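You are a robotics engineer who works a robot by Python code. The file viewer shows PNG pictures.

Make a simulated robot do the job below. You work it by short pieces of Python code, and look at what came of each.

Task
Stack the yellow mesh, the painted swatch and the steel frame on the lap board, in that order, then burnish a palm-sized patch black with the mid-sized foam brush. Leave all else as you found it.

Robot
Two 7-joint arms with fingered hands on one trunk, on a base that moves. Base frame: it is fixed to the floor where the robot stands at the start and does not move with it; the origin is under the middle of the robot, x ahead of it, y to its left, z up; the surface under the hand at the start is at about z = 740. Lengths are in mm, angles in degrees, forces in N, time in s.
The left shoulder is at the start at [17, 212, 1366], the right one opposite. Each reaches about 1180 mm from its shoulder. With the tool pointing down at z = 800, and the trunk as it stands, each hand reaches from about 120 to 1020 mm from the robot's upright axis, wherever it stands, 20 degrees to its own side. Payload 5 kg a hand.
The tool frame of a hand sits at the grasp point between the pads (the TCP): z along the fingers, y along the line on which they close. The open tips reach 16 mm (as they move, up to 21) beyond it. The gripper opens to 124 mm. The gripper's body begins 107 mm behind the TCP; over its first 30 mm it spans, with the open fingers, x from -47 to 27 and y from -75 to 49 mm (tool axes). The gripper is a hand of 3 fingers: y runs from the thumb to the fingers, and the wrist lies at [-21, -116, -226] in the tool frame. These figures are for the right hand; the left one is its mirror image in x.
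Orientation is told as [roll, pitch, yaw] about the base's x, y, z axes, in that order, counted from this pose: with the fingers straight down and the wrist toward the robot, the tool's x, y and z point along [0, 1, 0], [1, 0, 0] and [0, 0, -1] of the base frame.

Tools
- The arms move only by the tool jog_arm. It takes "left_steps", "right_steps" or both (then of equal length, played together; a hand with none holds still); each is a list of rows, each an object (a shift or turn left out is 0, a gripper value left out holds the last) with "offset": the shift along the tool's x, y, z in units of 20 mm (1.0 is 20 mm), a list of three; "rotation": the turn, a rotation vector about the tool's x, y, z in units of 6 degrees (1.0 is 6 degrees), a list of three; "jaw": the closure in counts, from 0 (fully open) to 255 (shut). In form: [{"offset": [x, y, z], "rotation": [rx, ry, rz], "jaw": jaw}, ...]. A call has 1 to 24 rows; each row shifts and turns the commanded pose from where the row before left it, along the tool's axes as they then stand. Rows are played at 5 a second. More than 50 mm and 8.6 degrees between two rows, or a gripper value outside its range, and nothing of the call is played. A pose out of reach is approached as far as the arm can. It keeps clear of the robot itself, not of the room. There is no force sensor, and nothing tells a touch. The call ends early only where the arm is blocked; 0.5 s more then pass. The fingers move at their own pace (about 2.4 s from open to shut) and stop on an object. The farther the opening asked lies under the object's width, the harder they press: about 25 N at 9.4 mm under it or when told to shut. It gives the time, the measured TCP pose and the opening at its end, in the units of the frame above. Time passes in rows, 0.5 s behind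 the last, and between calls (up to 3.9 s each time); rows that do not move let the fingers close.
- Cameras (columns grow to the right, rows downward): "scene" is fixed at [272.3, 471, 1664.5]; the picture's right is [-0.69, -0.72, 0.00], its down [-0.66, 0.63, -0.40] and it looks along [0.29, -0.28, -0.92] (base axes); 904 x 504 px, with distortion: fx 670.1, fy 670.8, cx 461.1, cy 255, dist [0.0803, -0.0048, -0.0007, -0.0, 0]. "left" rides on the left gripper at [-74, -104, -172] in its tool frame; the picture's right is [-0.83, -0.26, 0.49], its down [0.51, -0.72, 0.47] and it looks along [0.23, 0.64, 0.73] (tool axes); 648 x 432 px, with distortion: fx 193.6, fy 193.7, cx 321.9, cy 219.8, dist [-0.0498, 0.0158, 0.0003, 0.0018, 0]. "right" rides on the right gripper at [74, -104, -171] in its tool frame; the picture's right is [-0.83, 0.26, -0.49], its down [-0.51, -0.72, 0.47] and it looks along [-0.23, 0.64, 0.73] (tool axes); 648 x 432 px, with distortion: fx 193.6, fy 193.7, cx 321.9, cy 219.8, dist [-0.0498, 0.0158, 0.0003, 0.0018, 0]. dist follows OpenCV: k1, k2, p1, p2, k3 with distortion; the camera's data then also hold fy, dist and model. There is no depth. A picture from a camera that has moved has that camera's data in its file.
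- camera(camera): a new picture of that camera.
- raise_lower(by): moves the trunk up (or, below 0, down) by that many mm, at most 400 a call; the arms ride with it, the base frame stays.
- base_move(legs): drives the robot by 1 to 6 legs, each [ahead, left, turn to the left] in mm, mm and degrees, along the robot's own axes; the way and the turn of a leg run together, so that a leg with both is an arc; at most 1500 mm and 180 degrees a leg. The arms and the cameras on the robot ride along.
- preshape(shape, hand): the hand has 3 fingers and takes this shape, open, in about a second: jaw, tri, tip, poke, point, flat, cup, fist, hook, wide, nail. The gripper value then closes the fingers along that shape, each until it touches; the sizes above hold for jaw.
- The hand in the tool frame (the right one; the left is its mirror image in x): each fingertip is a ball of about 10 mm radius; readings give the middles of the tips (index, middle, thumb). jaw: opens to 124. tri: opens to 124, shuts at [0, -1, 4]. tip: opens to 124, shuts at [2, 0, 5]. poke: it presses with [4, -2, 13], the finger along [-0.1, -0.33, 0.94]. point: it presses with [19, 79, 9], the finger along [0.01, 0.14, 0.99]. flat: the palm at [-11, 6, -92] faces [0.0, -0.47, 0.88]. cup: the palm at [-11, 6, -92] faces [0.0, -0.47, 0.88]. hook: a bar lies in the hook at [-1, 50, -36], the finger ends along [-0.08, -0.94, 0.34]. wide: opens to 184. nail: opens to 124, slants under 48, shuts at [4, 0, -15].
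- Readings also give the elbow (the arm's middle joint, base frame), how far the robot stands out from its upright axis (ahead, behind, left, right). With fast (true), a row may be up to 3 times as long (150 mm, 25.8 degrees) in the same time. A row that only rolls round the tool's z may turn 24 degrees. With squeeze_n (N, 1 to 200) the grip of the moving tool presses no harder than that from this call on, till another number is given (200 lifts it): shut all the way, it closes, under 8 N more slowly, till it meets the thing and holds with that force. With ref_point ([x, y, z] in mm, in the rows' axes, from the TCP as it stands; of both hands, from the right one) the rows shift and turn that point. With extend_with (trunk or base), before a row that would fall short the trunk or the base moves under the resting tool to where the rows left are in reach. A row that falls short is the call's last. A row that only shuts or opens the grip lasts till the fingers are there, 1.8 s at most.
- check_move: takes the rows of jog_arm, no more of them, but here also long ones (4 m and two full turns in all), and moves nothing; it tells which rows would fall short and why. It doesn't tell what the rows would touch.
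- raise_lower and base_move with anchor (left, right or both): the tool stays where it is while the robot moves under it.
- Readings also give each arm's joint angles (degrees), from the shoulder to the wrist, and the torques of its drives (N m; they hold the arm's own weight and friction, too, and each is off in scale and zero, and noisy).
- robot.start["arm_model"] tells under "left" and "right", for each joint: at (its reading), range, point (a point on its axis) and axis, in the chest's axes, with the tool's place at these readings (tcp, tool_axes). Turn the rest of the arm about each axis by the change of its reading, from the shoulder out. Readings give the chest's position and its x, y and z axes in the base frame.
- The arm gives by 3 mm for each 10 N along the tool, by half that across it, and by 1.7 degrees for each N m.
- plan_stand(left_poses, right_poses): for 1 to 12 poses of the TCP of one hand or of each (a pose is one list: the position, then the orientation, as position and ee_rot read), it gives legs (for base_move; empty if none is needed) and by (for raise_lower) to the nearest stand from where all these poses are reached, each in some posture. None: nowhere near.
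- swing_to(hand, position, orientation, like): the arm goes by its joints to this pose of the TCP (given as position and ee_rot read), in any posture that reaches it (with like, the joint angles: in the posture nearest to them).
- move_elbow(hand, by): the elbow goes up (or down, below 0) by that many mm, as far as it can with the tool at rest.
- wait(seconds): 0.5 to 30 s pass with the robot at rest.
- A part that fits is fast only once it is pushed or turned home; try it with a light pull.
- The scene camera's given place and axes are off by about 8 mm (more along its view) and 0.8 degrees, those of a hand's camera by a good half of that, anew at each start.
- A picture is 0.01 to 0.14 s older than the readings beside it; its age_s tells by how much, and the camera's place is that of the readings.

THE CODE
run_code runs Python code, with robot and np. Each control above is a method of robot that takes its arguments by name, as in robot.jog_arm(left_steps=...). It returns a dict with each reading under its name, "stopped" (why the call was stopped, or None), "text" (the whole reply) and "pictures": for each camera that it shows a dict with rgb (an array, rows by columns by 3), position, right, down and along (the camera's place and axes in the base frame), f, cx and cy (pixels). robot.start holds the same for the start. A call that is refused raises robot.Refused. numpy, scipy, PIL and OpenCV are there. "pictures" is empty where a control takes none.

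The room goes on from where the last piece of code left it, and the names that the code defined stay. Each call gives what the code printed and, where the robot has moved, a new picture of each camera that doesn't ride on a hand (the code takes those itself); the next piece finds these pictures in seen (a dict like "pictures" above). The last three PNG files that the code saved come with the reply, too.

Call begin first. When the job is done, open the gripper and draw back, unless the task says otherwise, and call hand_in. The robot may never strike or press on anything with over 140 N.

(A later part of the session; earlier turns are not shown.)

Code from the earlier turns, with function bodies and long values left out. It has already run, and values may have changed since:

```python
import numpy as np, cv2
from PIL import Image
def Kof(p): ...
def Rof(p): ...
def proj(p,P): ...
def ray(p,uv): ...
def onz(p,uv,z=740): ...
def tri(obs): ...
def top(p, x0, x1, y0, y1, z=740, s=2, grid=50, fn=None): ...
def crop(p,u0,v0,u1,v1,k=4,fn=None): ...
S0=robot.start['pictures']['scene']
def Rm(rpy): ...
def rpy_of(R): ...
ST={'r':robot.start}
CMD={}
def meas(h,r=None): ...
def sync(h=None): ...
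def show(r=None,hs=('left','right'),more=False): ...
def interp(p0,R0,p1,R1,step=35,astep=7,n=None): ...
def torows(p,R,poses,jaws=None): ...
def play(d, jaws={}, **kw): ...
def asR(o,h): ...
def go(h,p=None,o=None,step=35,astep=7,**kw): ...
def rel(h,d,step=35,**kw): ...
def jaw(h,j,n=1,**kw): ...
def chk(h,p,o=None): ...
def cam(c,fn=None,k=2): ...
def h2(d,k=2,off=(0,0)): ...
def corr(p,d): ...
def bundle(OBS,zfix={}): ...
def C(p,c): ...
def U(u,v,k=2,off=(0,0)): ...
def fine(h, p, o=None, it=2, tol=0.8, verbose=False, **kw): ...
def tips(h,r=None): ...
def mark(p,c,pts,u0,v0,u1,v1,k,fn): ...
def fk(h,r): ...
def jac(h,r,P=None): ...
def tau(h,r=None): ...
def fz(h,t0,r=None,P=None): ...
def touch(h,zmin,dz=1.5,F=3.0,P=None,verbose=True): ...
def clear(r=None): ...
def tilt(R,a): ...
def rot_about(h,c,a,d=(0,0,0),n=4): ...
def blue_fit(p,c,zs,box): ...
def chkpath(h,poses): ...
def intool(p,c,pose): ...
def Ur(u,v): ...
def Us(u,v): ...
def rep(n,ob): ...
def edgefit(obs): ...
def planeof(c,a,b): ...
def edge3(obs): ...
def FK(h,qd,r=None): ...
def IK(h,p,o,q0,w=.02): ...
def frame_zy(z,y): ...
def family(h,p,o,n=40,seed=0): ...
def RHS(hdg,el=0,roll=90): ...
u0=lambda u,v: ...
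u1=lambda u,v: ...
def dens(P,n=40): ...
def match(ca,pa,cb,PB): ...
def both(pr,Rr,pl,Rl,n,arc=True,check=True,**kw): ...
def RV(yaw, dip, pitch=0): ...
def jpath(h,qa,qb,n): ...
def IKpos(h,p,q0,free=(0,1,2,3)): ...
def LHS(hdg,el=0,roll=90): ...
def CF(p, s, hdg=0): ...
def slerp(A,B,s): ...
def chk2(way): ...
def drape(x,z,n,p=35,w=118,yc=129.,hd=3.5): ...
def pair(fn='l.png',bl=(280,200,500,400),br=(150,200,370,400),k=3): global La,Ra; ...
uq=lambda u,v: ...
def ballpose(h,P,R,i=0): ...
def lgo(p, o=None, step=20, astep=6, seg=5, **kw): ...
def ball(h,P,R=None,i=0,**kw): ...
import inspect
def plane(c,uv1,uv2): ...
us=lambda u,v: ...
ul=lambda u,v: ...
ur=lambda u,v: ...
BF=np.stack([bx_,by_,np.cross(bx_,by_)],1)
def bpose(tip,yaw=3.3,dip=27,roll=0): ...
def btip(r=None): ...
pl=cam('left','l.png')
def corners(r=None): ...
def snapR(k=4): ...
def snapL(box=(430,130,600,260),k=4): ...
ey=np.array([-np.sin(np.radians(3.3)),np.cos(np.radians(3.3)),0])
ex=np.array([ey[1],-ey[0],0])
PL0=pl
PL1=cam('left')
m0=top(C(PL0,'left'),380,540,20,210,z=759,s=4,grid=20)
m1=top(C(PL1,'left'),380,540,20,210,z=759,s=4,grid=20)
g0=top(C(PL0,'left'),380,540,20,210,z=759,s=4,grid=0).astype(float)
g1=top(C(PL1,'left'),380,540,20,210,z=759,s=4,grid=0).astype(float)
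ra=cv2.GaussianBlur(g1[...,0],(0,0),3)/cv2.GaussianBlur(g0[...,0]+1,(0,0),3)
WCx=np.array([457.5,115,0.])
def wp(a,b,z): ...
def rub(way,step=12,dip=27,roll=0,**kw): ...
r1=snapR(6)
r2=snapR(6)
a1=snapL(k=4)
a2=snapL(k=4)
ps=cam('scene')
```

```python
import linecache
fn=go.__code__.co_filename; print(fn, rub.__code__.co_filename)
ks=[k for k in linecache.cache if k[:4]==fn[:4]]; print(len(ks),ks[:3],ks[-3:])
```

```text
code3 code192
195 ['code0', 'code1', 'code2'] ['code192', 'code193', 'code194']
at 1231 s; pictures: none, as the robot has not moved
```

```python
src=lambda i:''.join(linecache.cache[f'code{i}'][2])
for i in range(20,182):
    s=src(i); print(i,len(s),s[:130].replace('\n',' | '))
```

```text
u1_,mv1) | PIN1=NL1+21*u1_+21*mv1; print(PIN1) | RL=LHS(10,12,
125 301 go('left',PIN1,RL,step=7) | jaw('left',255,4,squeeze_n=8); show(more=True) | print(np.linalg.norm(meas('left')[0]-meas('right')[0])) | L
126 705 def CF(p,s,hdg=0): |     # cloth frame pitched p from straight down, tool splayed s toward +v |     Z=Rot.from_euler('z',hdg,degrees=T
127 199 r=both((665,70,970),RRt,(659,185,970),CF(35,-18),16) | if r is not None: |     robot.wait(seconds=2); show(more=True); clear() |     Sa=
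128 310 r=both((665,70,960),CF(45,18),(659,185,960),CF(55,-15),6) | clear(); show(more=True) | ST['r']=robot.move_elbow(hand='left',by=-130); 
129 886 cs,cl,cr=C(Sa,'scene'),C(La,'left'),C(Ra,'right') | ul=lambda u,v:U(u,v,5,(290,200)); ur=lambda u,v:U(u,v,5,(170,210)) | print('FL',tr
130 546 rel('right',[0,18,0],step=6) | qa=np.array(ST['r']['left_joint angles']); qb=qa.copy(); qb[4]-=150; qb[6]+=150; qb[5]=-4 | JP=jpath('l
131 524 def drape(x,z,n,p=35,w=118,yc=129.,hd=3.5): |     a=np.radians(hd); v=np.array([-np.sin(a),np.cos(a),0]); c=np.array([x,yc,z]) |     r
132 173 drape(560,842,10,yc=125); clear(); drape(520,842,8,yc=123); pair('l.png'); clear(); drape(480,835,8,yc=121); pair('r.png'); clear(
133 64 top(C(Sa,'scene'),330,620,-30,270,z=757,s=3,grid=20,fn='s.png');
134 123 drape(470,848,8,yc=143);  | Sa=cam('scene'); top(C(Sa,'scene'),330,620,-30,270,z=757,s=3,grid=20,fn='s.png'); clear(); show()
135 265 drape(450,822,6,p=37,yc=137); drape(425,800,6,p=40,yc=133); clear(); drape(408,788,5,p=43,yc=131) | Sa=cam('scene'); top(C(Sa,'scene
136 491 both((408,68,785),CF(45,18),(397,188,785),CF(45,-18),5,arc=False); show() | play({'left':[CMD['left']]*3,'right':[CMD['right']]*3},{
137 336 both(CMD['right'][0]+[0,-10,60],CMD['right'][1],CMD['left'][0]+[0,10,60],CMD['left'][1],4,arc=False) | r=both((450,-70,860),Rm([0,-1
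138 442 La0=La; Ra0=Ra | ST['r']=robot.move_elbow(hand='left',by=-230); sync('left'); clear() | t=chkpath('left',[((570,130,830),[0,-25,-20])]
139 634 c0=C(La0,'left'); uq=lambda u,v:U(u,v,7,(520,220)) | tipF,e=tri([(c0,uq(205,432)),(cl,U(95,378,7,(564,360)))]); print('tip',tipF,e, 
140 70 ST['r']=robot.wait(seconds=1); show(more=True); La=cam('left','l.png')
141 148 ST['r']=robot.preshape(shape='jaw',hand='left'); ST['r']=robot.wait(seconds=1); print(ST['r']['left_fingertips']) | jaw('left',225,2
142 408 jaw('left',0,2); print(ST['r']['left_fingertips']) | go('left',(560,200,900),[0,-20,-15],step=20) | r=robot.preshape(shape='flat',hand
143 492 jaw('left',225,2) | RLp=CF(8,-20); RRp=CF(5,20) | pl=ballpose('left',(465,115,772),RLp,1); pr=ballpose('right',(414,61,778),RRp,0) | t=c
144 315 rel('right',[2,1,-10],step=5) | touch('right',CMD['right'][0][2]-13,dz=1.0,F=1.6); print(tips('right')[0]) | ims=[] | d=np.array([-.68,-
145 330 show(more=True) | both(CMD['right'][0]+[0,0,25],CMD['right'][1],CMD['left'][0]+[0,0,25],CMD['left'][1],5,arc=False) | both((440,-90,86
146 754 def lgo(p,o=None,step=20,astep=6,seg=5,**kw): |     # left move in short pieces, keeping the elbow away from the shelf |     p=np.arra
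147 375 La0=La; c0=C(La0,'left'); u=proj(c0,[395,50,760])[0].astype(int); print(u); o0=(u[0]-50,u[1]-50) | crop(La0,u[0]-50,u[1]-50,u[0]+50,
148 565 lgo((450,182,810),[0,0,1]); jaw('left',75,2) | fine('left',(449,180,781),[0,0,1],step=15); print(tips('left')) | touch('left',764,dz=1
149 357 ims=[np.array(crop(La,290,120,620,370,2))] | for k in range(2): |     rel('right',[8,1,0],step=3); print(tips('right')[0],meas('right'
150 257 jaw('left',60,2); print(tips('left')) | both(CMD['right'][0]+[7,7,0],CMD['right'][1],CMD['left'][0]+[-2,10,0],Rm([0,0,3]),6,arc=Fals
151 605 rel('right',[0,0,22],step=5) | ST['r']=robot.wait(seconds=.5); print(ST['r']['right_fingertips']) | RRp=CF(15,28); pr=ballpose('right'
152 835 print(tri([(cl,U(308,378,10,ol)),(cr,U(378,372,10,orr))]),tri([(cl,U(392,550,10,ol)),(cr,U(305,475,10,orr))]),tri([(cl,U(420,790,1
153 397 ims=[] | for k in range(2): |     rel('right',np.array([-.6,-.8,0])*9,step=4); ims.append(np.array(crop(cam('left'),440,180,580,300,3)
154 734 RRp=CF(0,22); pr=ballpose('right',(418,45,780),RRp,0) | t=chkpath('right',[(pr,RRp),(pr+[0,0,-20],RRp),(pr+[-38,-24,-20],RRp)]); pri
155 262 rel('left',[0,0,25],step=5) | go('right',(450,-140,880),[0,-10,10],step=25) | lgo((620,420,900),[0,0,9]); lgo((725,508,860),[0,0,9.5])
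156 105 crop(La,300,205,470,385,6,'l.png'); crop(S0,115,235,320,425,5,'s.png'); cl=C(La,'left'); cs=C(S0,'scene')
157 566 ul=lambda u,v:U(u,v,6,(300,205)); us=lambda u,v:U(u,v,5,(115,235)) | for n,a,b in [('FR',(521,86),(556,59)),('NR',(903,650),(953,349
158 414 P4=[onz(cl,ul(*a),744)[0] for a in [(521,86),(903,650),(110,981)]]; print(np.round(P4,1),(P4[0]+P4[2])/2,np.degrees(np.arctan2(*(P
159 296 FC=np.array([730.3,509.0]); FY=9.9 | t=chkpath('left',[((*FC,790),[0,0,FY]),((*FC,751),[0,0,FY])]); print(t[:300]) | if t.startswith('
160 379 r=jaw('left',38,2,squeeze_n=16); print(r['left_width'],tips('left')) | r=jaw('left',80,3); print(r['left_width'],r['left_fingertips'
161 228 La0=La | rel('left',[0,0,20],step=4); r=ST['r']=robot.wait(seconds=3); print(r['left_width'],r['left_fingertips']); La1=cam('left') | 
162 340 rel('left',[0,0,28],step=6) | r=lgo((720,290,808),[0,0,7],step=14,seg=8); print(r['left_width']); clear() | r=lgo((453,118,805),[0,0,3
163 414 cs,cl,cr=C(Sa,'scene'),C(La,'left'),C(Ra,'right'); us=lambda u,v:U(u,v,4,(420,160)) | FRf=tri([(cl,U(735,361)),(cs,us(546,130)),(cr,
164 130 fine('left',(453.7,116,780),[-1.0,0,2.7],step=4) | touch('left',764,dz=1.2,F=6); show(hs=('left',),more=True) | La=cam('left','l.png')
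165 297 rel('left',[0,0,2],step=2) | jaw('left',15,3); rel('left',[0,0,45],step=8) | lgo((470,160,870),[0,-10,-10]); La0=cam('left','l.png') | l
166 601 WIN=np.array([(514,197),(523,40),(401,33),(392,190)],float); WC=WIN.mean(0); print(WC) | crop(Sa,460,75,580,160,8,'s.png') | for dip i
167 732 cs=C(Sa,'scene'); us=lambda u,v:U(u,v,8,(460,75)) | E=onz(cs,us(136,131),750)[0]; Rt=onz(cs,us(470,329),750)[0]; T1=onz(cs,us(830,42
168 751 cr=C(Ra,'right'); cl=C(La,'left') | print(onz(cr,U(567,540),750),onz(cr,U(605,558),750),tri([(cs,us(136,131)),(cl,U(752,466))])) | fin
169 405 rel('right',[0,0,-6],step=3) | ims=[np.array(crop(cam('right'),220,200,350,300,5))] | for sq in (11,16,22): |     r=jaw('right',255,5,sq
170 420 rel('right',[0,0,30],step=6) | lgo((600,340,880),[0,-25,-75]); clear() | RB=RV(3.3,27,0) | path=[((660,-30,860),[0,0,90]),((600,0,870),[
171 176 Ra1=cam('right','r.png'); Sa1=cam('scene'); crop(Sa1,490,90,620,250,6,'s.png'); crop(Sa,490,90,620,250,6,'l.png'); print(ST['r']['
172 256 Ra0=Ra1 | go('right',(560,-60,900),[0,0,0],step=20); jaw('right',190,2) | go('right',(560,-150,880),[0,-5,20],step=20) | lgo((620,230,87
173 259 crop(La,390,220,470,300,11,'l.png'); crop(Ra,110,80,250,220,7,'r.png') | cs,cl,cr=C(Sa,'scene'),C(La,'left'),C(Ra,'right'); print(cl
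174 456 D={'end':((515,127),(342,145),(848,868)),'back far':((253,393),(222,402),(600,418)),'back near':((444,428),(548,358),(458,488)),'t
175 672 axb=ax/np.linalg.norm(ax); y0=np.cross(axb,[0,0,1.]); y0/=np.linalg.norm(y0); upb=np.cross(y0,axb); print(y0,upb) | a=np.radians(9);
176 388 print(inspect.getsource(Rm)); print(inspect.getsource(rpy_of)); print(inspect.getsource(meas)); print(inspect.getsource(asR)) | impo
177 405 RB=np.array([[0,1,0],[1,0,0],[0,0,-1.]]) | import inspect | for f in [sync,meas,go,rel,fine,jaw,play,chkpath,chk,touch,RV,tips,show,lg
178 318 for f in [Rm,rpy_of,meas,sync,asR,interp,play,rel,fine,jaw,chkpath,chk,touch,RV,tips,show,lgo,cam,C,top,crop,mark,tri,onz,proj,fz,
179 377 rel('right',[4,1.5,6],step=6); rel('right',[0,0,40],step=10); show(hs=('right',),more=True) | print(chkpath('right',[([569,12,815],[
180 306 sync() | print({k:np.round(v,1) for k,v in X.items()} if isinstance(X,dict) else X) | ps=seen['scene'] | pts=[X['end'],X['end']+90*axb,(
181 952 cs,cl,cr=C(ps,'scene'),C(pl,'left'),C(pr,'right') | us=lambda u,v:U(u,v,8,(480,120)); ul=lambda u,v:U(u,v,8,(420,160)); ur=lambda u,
at 1231 s; pictures: none, as the robot has not moved
```

```python
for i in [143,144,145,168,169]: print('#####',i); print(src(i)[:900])
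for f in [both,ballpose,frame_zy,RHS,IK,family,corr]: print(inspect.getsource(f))
crop(S0,0,0,904,504,2,'a.png');
```

```text
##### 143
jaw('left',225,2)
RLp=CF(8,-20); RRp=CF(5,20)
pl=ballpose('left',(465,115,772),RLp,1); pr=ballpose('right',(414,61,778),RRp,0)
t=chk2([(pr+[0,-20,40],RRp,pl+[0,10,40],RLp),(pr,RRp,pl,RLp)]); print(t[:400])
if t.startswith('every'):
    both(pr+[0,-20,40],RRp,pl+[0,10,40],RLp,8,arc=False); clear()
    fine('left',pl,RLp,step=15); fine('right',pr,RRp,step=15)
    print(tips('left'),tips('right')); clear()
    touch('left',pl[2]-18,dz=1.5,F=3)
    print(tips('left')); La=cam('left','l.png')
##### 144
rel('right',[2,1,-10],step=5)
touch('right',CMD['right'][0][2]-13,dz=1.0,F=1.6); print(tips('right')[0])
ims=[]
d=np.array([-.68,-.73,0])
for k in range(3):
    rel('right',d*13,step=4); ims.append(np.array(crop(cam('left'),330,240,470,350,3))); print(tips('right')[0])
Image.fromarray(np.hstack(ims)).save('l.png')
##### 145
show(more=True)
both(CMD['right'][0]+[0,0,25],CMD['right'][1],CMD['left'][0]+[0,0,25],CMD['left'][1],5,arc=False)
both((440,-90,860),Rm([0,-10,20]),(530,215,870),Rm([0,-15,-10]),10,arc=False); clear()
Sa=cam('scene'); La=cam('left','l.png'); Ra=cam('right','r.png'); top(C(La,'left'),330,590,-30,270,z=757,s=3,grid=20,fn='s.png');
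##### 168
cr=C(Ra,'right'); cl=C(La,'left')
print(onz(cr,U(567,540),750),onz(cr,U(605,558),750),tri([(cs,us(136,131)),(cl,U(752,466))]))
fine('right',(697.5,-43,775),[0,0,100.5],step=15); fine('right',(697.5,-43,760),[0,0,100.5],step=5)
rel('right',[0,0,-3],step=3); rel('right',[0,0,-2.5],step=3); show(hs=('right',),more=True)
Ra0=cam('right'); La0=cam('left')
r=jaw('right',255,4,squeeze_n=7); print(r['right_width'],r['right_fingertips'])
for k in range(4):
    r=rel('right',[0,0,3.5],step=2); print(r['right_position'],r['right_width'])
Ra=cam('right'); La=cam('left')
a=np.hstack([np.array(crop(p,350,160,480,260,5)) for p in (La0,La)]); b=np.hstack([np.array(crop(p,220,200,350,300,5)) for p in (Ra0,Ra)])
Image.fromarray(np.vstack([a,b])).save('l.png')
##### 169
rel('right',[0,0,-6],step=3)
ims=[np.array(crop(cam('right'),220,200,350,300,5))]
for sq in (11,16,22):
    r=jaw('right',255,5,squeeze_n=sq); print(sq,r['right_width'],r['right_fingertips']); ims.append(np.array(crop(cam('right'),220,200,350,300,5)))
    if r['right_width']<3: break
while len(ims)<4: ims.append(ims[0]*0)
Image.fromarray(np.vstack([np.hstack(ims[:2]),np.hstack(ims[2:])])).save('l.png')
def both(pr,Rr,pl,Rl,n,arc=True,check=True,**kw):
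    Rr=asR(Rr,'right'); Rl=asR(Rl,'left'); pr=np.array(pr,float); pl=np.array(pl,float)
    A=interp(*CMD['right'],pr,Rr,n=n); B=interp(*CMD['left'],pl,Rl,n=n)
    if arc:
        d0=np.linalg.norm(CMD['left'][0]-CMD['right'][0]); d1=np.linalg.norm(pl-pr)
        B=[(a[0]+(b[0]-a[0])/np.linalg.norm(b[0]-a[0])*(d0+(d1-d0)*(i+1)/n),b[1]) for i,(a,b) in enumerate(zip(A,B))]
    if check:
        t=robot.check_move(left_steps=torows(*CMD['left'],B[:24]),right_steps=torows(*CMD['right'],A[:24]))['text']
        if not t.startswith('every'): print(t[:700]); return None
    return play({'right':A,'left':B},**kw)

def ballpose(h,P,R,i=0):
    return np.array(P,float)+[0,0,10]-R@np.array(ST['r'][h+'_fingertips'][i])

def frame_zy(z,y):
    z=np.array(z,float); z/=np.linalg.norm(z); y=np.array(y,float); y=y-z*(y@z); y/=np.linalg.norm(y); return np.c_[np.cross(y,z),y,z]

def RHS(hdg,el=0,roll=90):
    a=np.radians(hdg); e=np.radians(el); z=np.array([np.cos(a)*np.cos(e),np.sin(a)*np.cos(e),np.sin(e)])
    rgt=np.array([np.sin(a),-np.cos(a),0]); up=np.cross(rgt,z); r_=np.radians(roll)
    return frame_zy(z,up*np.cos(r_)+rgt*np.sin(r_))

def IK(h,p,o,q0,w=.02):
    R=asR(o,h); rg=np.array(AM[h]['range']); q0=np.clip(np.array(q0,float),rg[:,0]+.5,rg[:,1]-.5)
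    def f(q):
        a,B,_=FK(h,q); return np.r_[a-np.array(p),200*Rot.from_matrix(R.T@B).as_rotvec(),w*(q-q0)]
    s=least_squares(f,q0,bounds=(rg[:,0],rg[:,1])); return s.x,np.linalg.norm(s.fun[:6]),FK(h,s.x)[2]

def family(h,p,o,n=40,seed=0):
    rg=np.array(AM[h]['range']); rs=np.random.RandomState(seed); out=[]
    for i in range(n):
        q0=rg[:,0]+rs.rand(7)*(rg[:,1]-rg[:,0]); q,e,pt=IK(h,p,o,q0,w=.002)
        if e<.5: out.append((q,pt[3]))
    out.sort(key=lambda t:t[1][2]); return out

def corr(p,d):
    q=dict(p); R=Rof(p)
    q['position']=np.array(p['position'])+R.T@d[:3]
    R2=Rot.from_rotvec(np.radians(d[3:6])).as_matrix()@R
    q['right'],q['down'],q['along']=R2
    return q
at 1231 s; pictures: a.png
```

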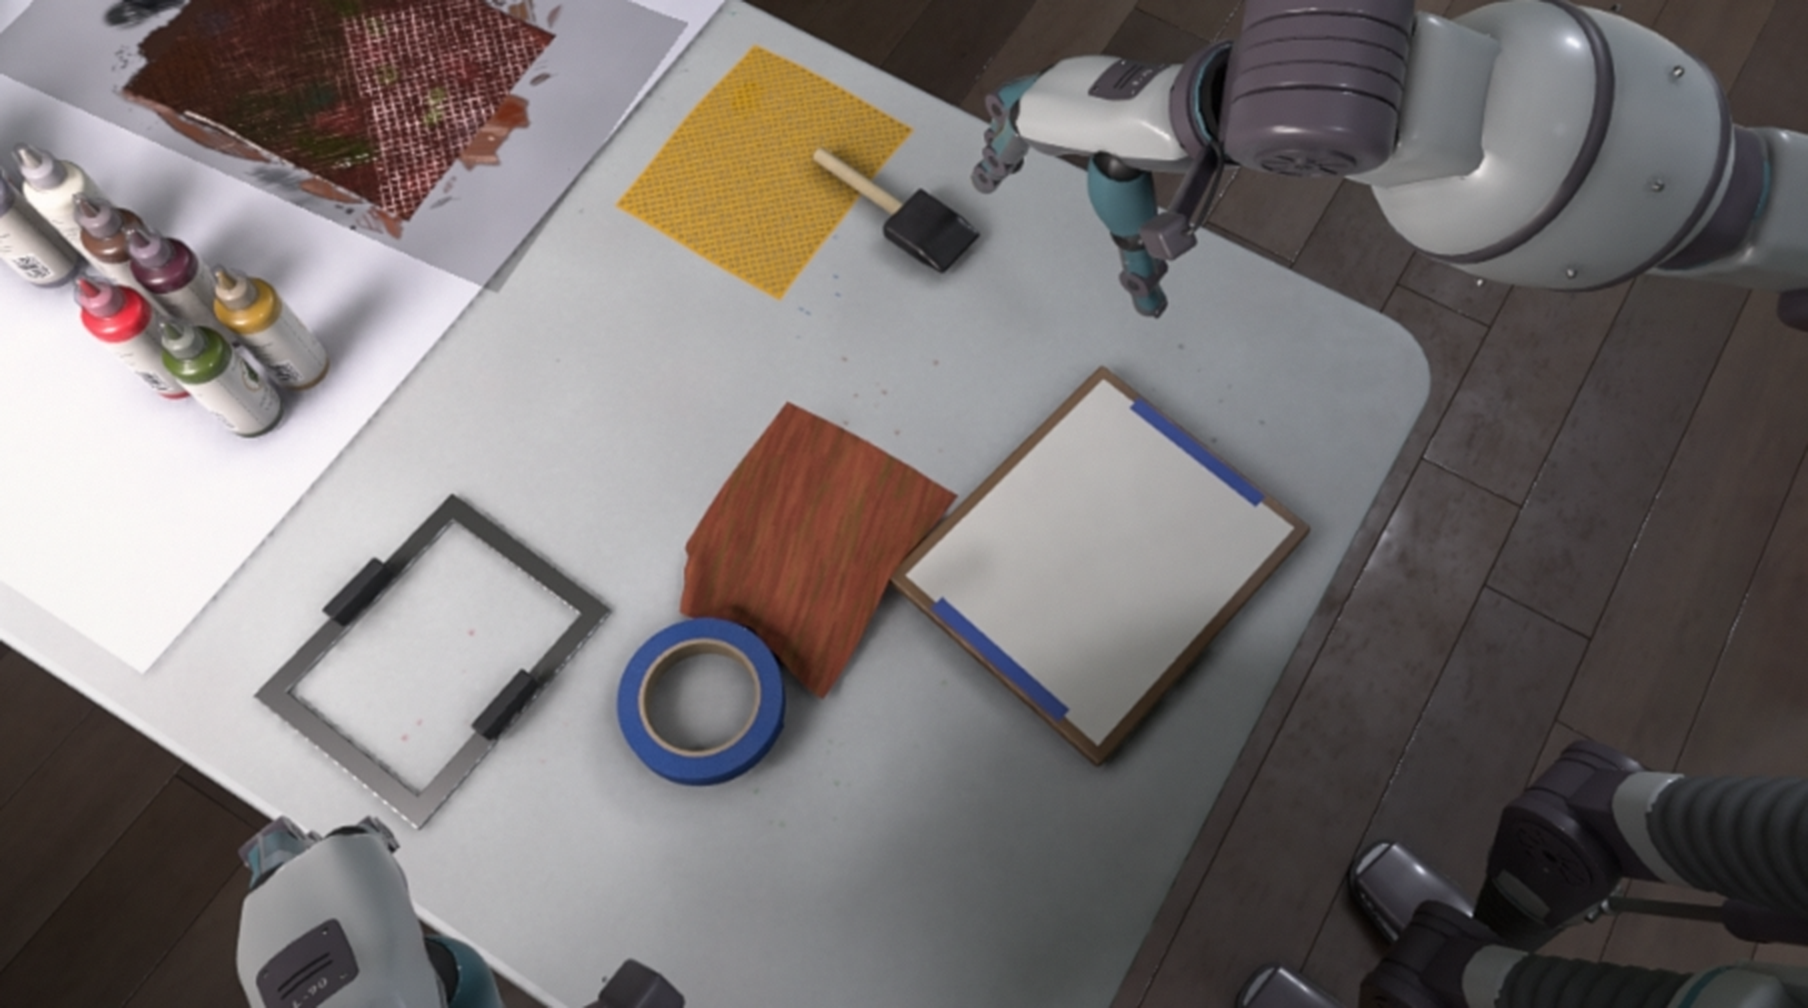

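```python
Rp=RV(5,5,0)@BF.T
t=chkpath('right',[((485,-60,815),RV(4,18,0)@BF.T),((505,-105,790),Rp)]); print(t[:200])
go('right',(485,-60,815),RV(4,18,0)@BF.T,step=12,astep=3); go('right',(505,-105,790),Rp,step=12,astep=3); show(hs=('right',))
lgo((540,260,880),[0,0,0]); jaw('left',0,1)
ST['r']=robot.preshape(shape='wide',hand='left'); ST['r']=robot.wait(seconds=1); r=jaw('left',15,2); print(r['left_fingertips'],r['left_width'])
Sa=cam('scene'); top(C(Sa,'scene'),330,590,-30,270,z=762,s=4,grid=20,fn='s.png');
lgo((455,146,830),[0,0,4.3]); clear(); show(more=True)
La=cam('left','l.png'); Ra=cam('right','r.png')
```

```text
every row is in reach
right fingertips at the last pose, as now bent (base frame): [[515.0, -95.0, 786.0], [519.0, -119.0, 789.0], [488.0, -107.0, 782.0]]
right [503.5, -106.7, 788.2] [-5.4, -12.3, 7.2] w 6.3 jaw err [-1.5 -1.7 -1.8]
[[-8.6, 96.2, -14.1], [15.8, 96.2, -13.5], [0.6, -96.9, -15.1]] 174.3
left elbow [-73.7 223.  909.2]  right elbow [ 227.8 -552.  1008.5] 
left [455.6, 149.6, 829.8] [0.3, -0.3, 4.4] w 174.6 wide err [ 0.6  3.6 -0.2]
   q [3.8, 20.1, 2.2, 123.6, 12.9, -77.5, 13.5] tau [10.53, 12.7, 4.17, 13.03, -0.22, 1.08, 0.06] elb [-73.7, 223.0, 909.2] tips [[-8.6, 96.2, -14.1], [15.8, 96.2, -13.5], [0.6, -96.9, -15.1]]
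right [504.1, -106.6, 787.5] [-5.4, -12.3, 7.3] w 6.4 jaw err [-0.9 -1.6 -2.5]
   q [49.6, 26.8, -79.7, 109.3, -7.3, -79.7, 73.7] tau [35.63, -2.47, 10.98, 11.7, -2.17, -0.02, -0.41] elb [227.8, -552.0, 1008.5] tips [[8.9, 10.6, 6.0], [-15.1, 13.2, 4.9], [-0.3, -16.2, 4.3]]
at 1246 s; pictures: scene, s.png, l.png, r.png
```

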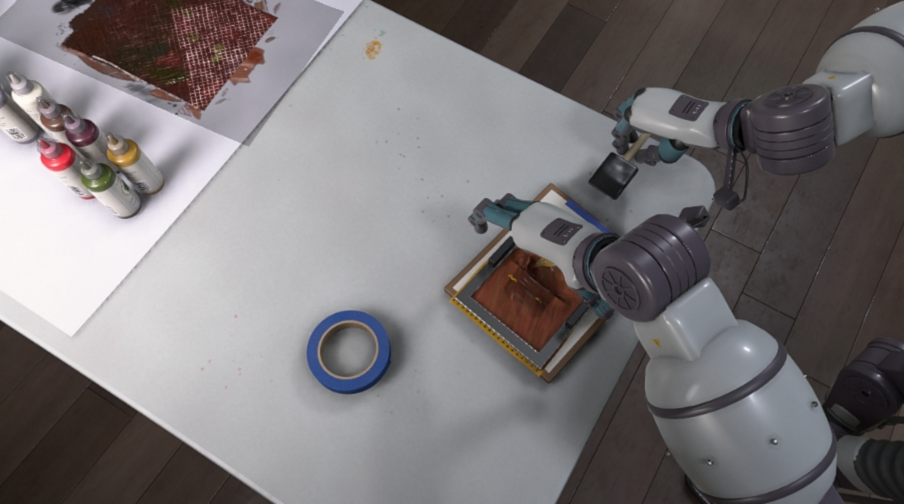

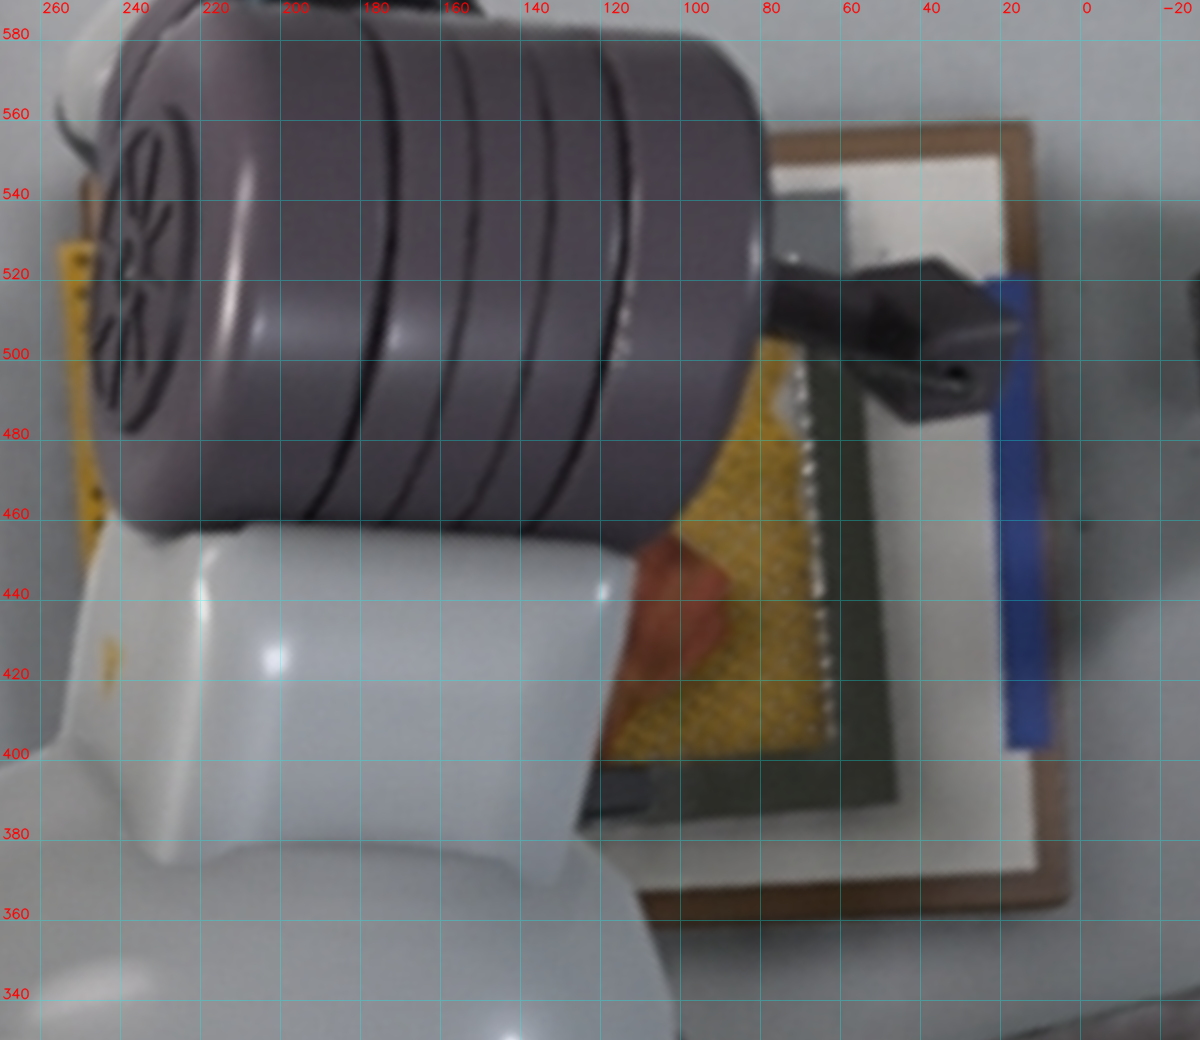

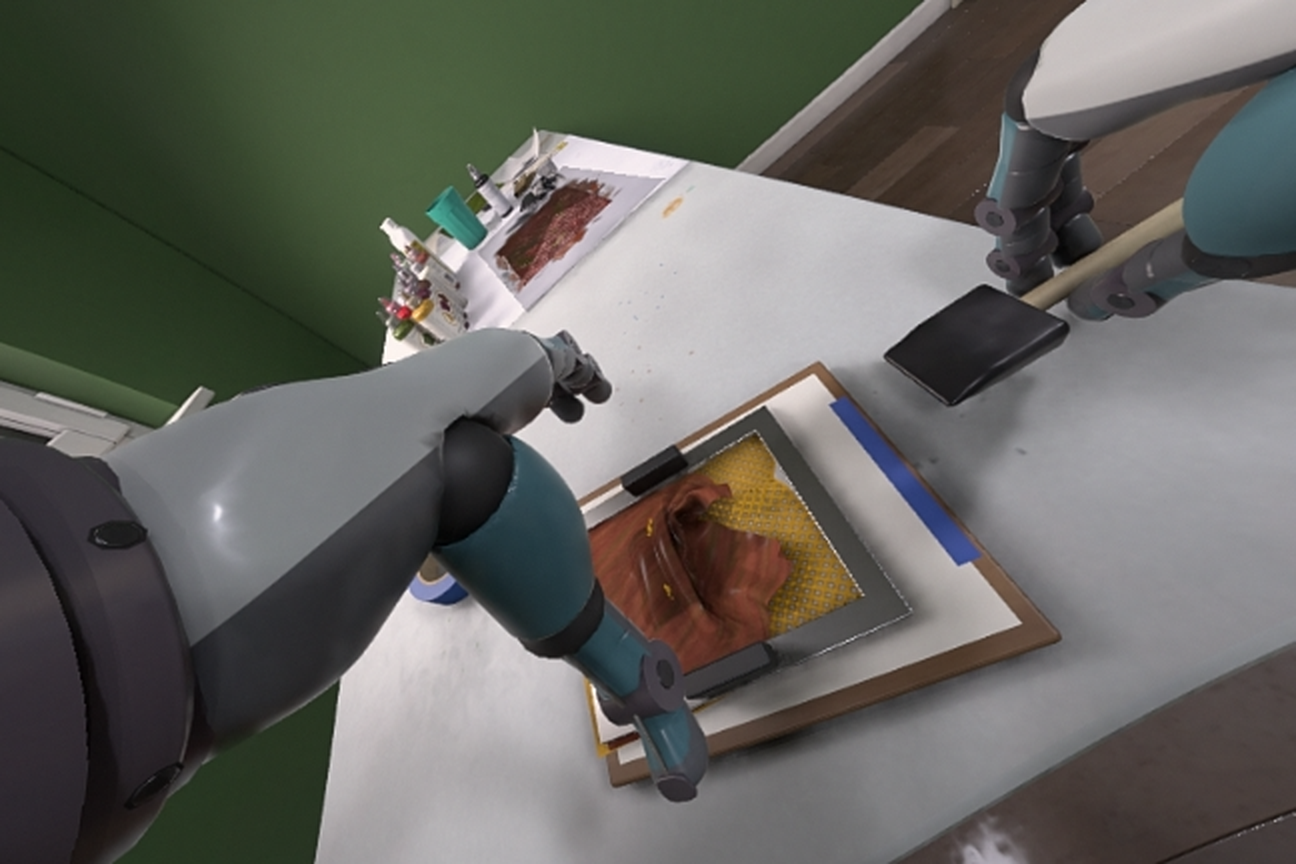

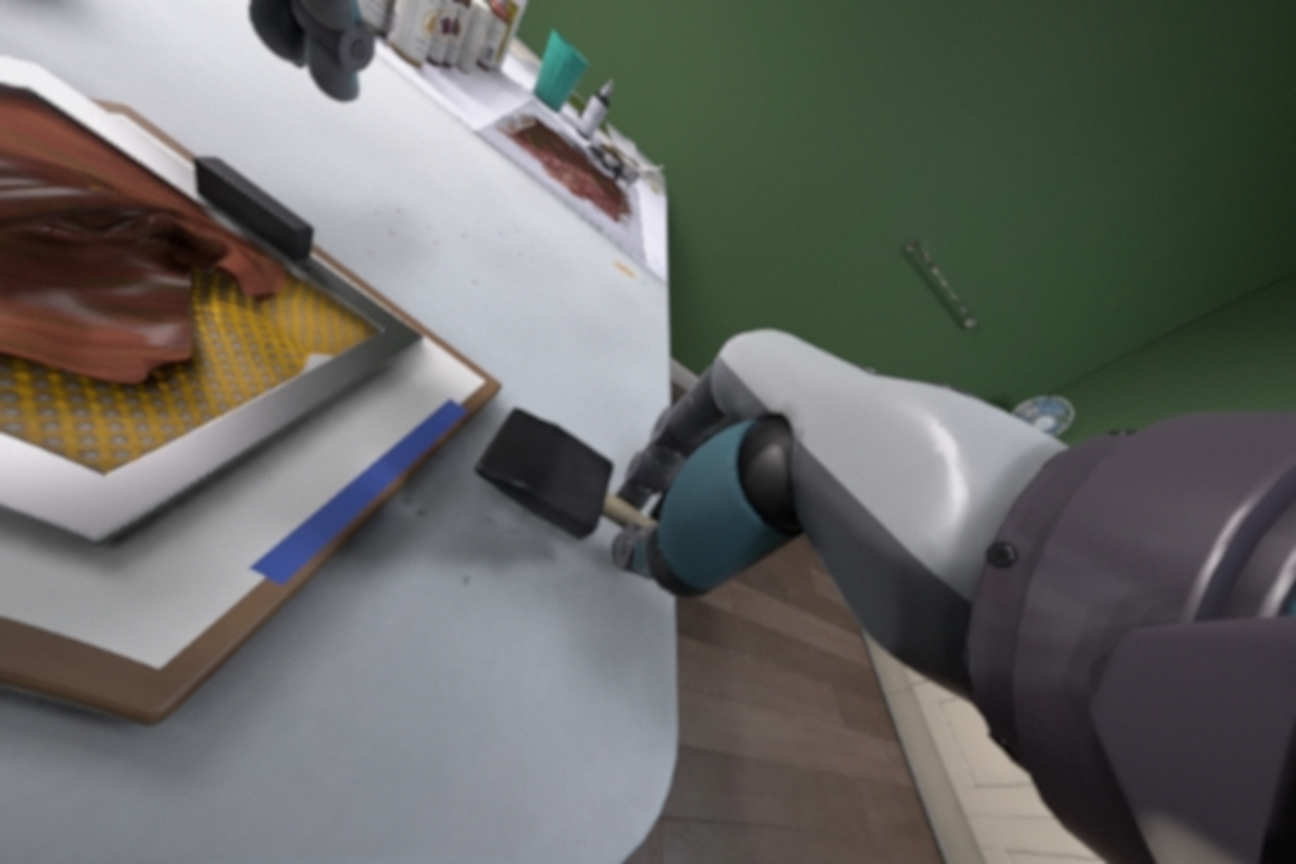

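```python
cl,cr=C(La,'left'),C(Ra,'right')
print('FR',tri([(cl,U(766,407)),(cr,U(420,336))])); print('NR',tri([(cl,U(912,614)),(cr,U(98,541))]))
print('iFR',tri([(cl,U(756,431)),(cr,U(385,331))])); print('iNR',tri([(cl,U(864,596)),(cr,U(104,473))]))
fine('left',(454.8,146,800),[0,0,4.4],step=12); fine('left',(454.8,146,770),[0,0,4.4],step=8); clear(); show(hs=('left',),more=True); print(tips('left').round(1))
La=cam('left','l.png'); Ra=cam('right','r.png')
```

```text
FR (array([539.34,  58.45, 761.95]), [array([0.1, 1.1]), array([ 1.4, -0.5])])
NR (array([388.58,  44.88, 757.95]), [array([0.3, 0.8]), array([ 2. , -0.9])])
iFR (array([527.98,  72.43, 757.8 ]), [array([0.1, 0.7]), array([ 0.9, -0.3])])
iNR (array([402.32,  61.  , 761.66]), [array([0.3, 1. ]), array([ 2.6, -0.9])])
left elbow [-94.8 210.2 904.5]  right elbow [ 227.8 -552.  1008.5] 
left [454.4, 144.6, 769.8] [0.0, 0.1, 4.2] w 174.6 wide err [-0.4 -1.4 -0.2]
   q [1.6, 18.7, 0.9, 118.0, 11.4, -70.1, 12.8] tau [9.53, 11.41, 3.75, 13.86, -0.12, 1.15, 0.09] elb [-94.8, 210.2, 904.5] tips [[-8.6, 96.2, -14.1], [15.8, 96.2, -13.5], [0.6, -96.9, -15.1]]
[[551.  143.1 783.7]
 [549.2 167.4 783.1]
 [357.7 138.1 785.1]]
at 1250 s; pictures: scene, l.png, r.png
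```

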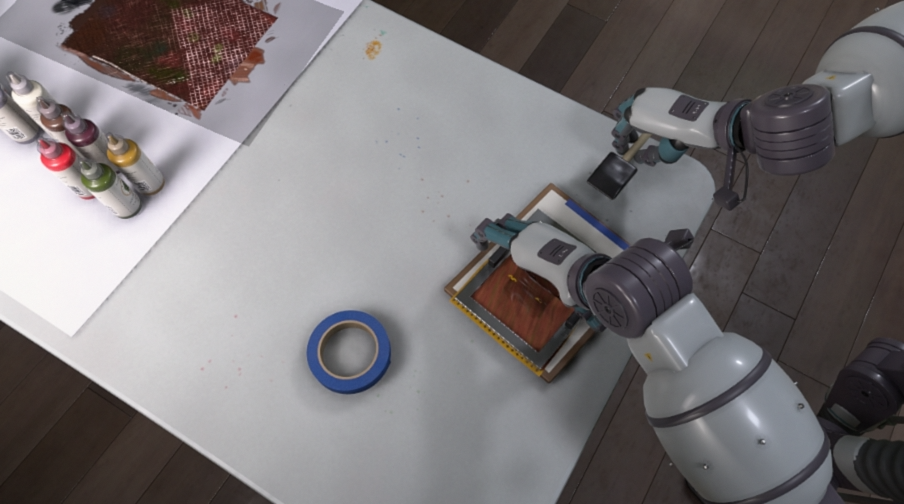

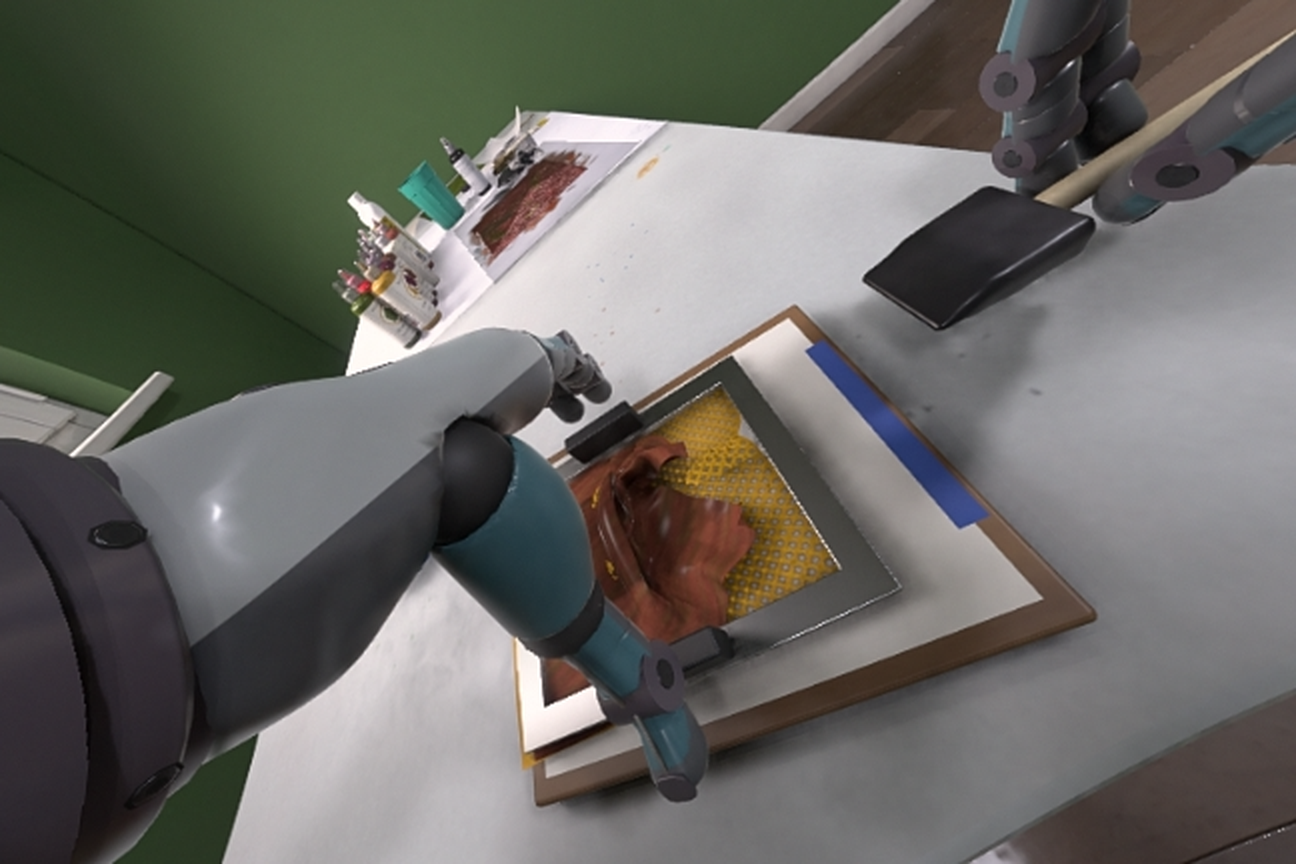

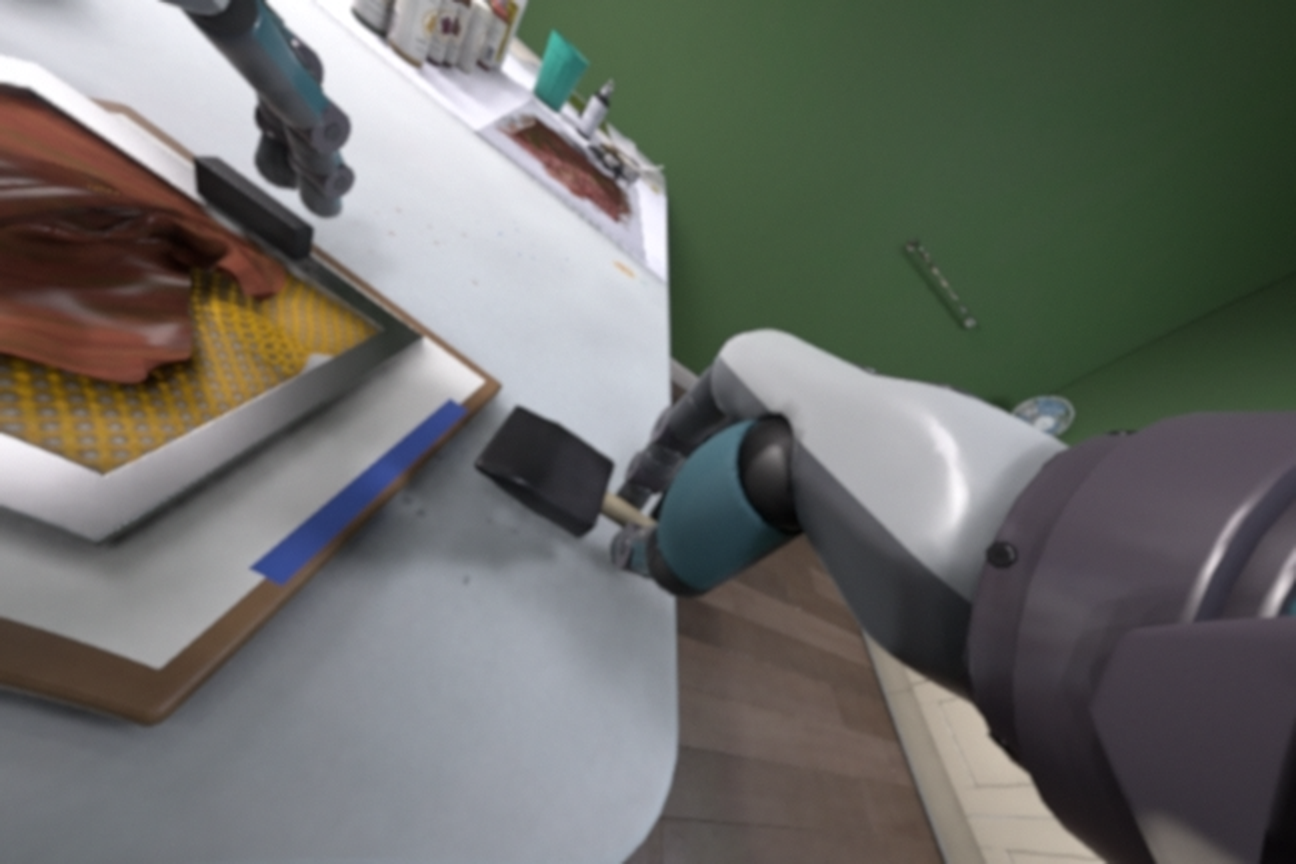

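```python
fine('left',(456.5,145,767.5),[0,0,4.6],step=4); show(hs=('left',))
r=jaw('left',38,2,squeeze_n=16); print(r['left_width'],tips('left').round(1))
r=jaw('left',80,3); print(r['left_width'],r['left_fingertips'],tips('left').round(1))
La0=cam('left')
rel('left',[0,0,10],step=3); r=ST['r']=robot.wait(seconds=.5); print(r['left_width'],r['left_fingertips'])
La1=cam('left')
rel('left',[0,0,25],step=5); print(ST['r']['left_width'],ST['r']['left_fingertips'],ST['r']['right_width'],ST['r']['right_fingertips'])
La=cam('left'); Ra=cam('right','r.png')
Image.fromarray(np.hstack([np.array(crop(p,240,160,470,410,2)) for p in (La0,La1,La)])).save('l.png')
```

```text
left [456.2, 145.6, 767.5] [0.0, 0.1, 4.5] w 174.6 wide err [-0.3  0.6  0. ]
155.6 [[544.1 143.5 774.2]
 [542.  166.8 771.7]
 [368.3 138.5 775.4]]
146.6 [[-8.6, 83.9, -3.0], [14.8, 82.4, -1.2], [0.1, -83.5, -5.4]] [[539.2 143.5 773.6]
 [535.8 166.7 771.7]
 [371.6 138.7 775.1]]
146.6 [[-8.6, 83.9, -3.0], [14.8, 82.4, -1.2], [0.1, -83.5, -5.4]]
147.5 [[-9.3, 82.6, -3.4], [14.8, 82.4, -1.2], [0.1, -83.5, -5.4]] 6.7 [[8.9, 10.6, 6.0], [-14.8, 13.4, 5.4], [-0.1, -16.3, 3.9]]
at 1257 s; pictures: scene, r.png, l.png
```

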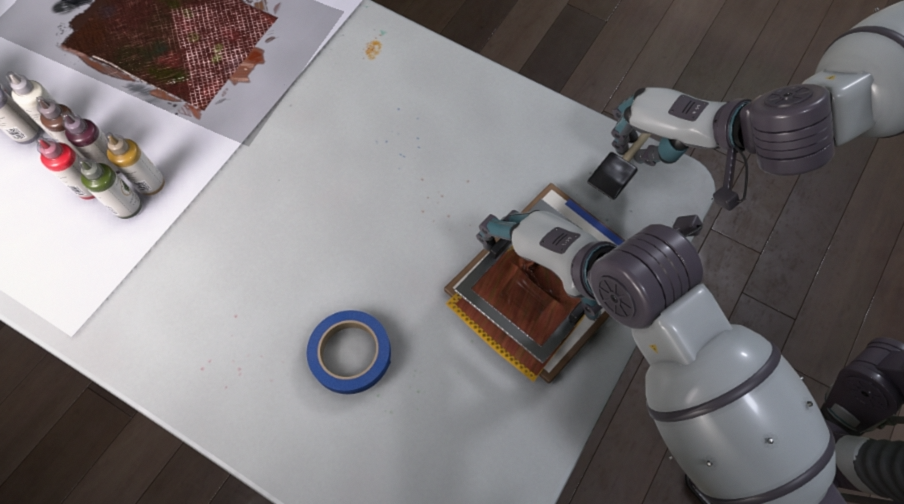

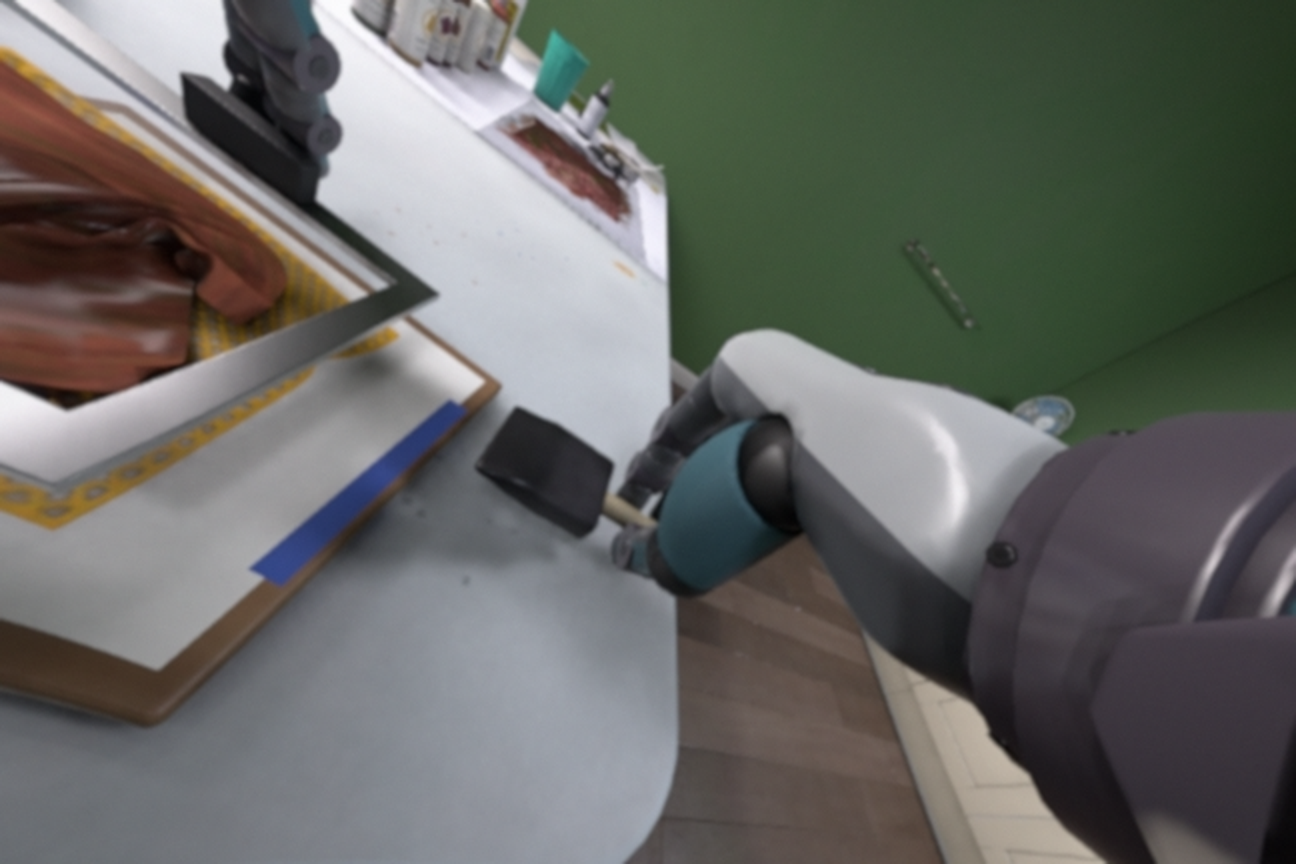

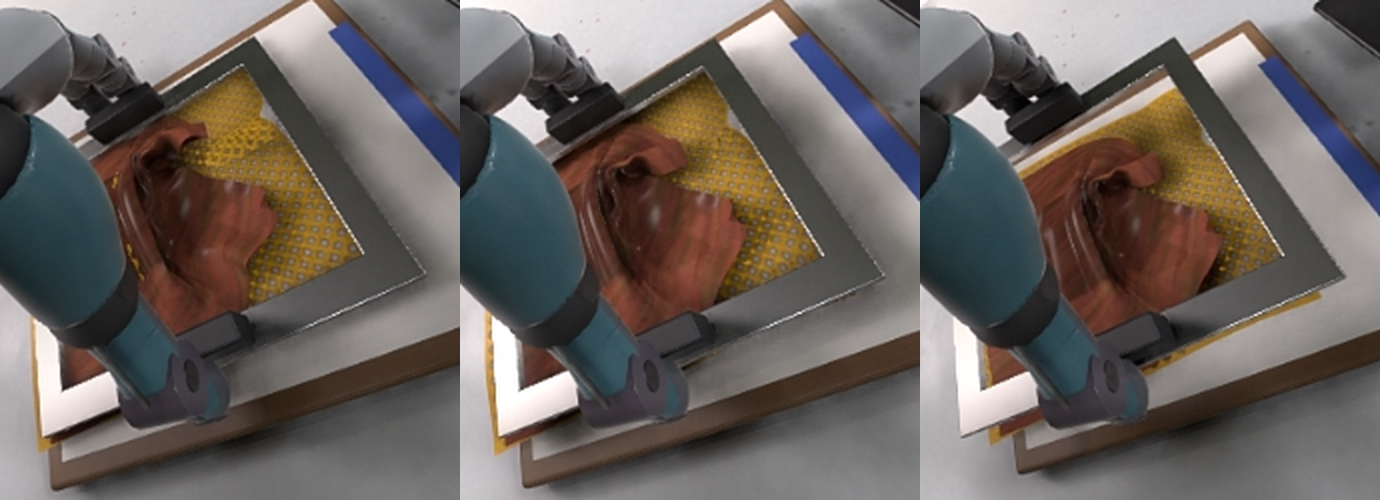

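```python
rel('left',[0,0,15],step=6)
print(chkpath('left',[((620,130,815),[0,0,-15]),((735,70,790),[0,0,-35]),((735,70,752),[0,0,-35])])[:200])
r=lgo((620,130,815),[0,0,-15],step=14,astep=4,seg=8); print(r['left_width']); clear()
r=lgo((735,70,785),[0,0,-35],step=14,astep=4,seg=8); print(r['left_width']); clear()
fine('left',(735,70,762),[0,0,-35],step=6); La=cam('left','l.png')
touch('left',748,dz=1.2,F=5); show(more=True)
```

```text
every row is in reach
left fingertips at the last pose, as now bent (base frame): [[797.0, 14.0, 757.0], [811.0, 34.0, 756.0], [665.0, 118.0, 759.0]]
147.0
left elbow [ 85.8 241.1 934.1]  right elbow [ 228.8 -555.  1008.7] 
147.1
left elbow [212.2 206.2 980.2]  right elbow [ 228.8 -555.  1008.7] 
 z 758.4 [734.5, 69.1, 758.5] F 0.5
 z 757.2 [734.4, 69.1, 758.6] F 0.1
 z 756.0 [735.2, 68.8, 755.9] F 0.7
 z 754.8 [735.9, 68.8, 754.6] F 0.1
 z 753.6 [735.1, 67.9, 753.3] F 1.3
 z 752.4 [734.8, 67.8, 753.2] F 3.4
 z 751.2 [734.5, 68.5, 753.4] F 6.3
left [734.5, 68.5, 753.4] [-0.4, 0.0, -34.9] w 147.0 wide err [-0.5 -1.5  2.2]
   q [42.2, 18.5, -16.0, 68.7, 42.3, -61.9, -31.3] tau [32.34, 7.36, 3.92, 13.05, 0.72, 0.46, 0.17] elb [212.8, 196.1, 977.6] tips [[-8.1, 82.9, -3.1], [15.6, 82.6, -0.7], [-0.5, -83.7, -4.8]]
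right [504.3, -106.2, 787.0] [-5.4, -12.3, 7.3] w 6.1 jaw err [-0.7 -1.2 -3. ]
   q [49.7, 26.8, -79.7, 109.3, -7.3, -79.7, 73.7] tau [34.45, -3.93, 9.86, 11.1, -2.12, 0.12, -0.29] elb [228.8, -555.0, 1008.7] tips [[8.9, 10.6, 6.0], [-15.7, 11.8, 4.4], [-0.1, -16.5, 3.5]]
at 1272 s; pictures: scene, l.png
```

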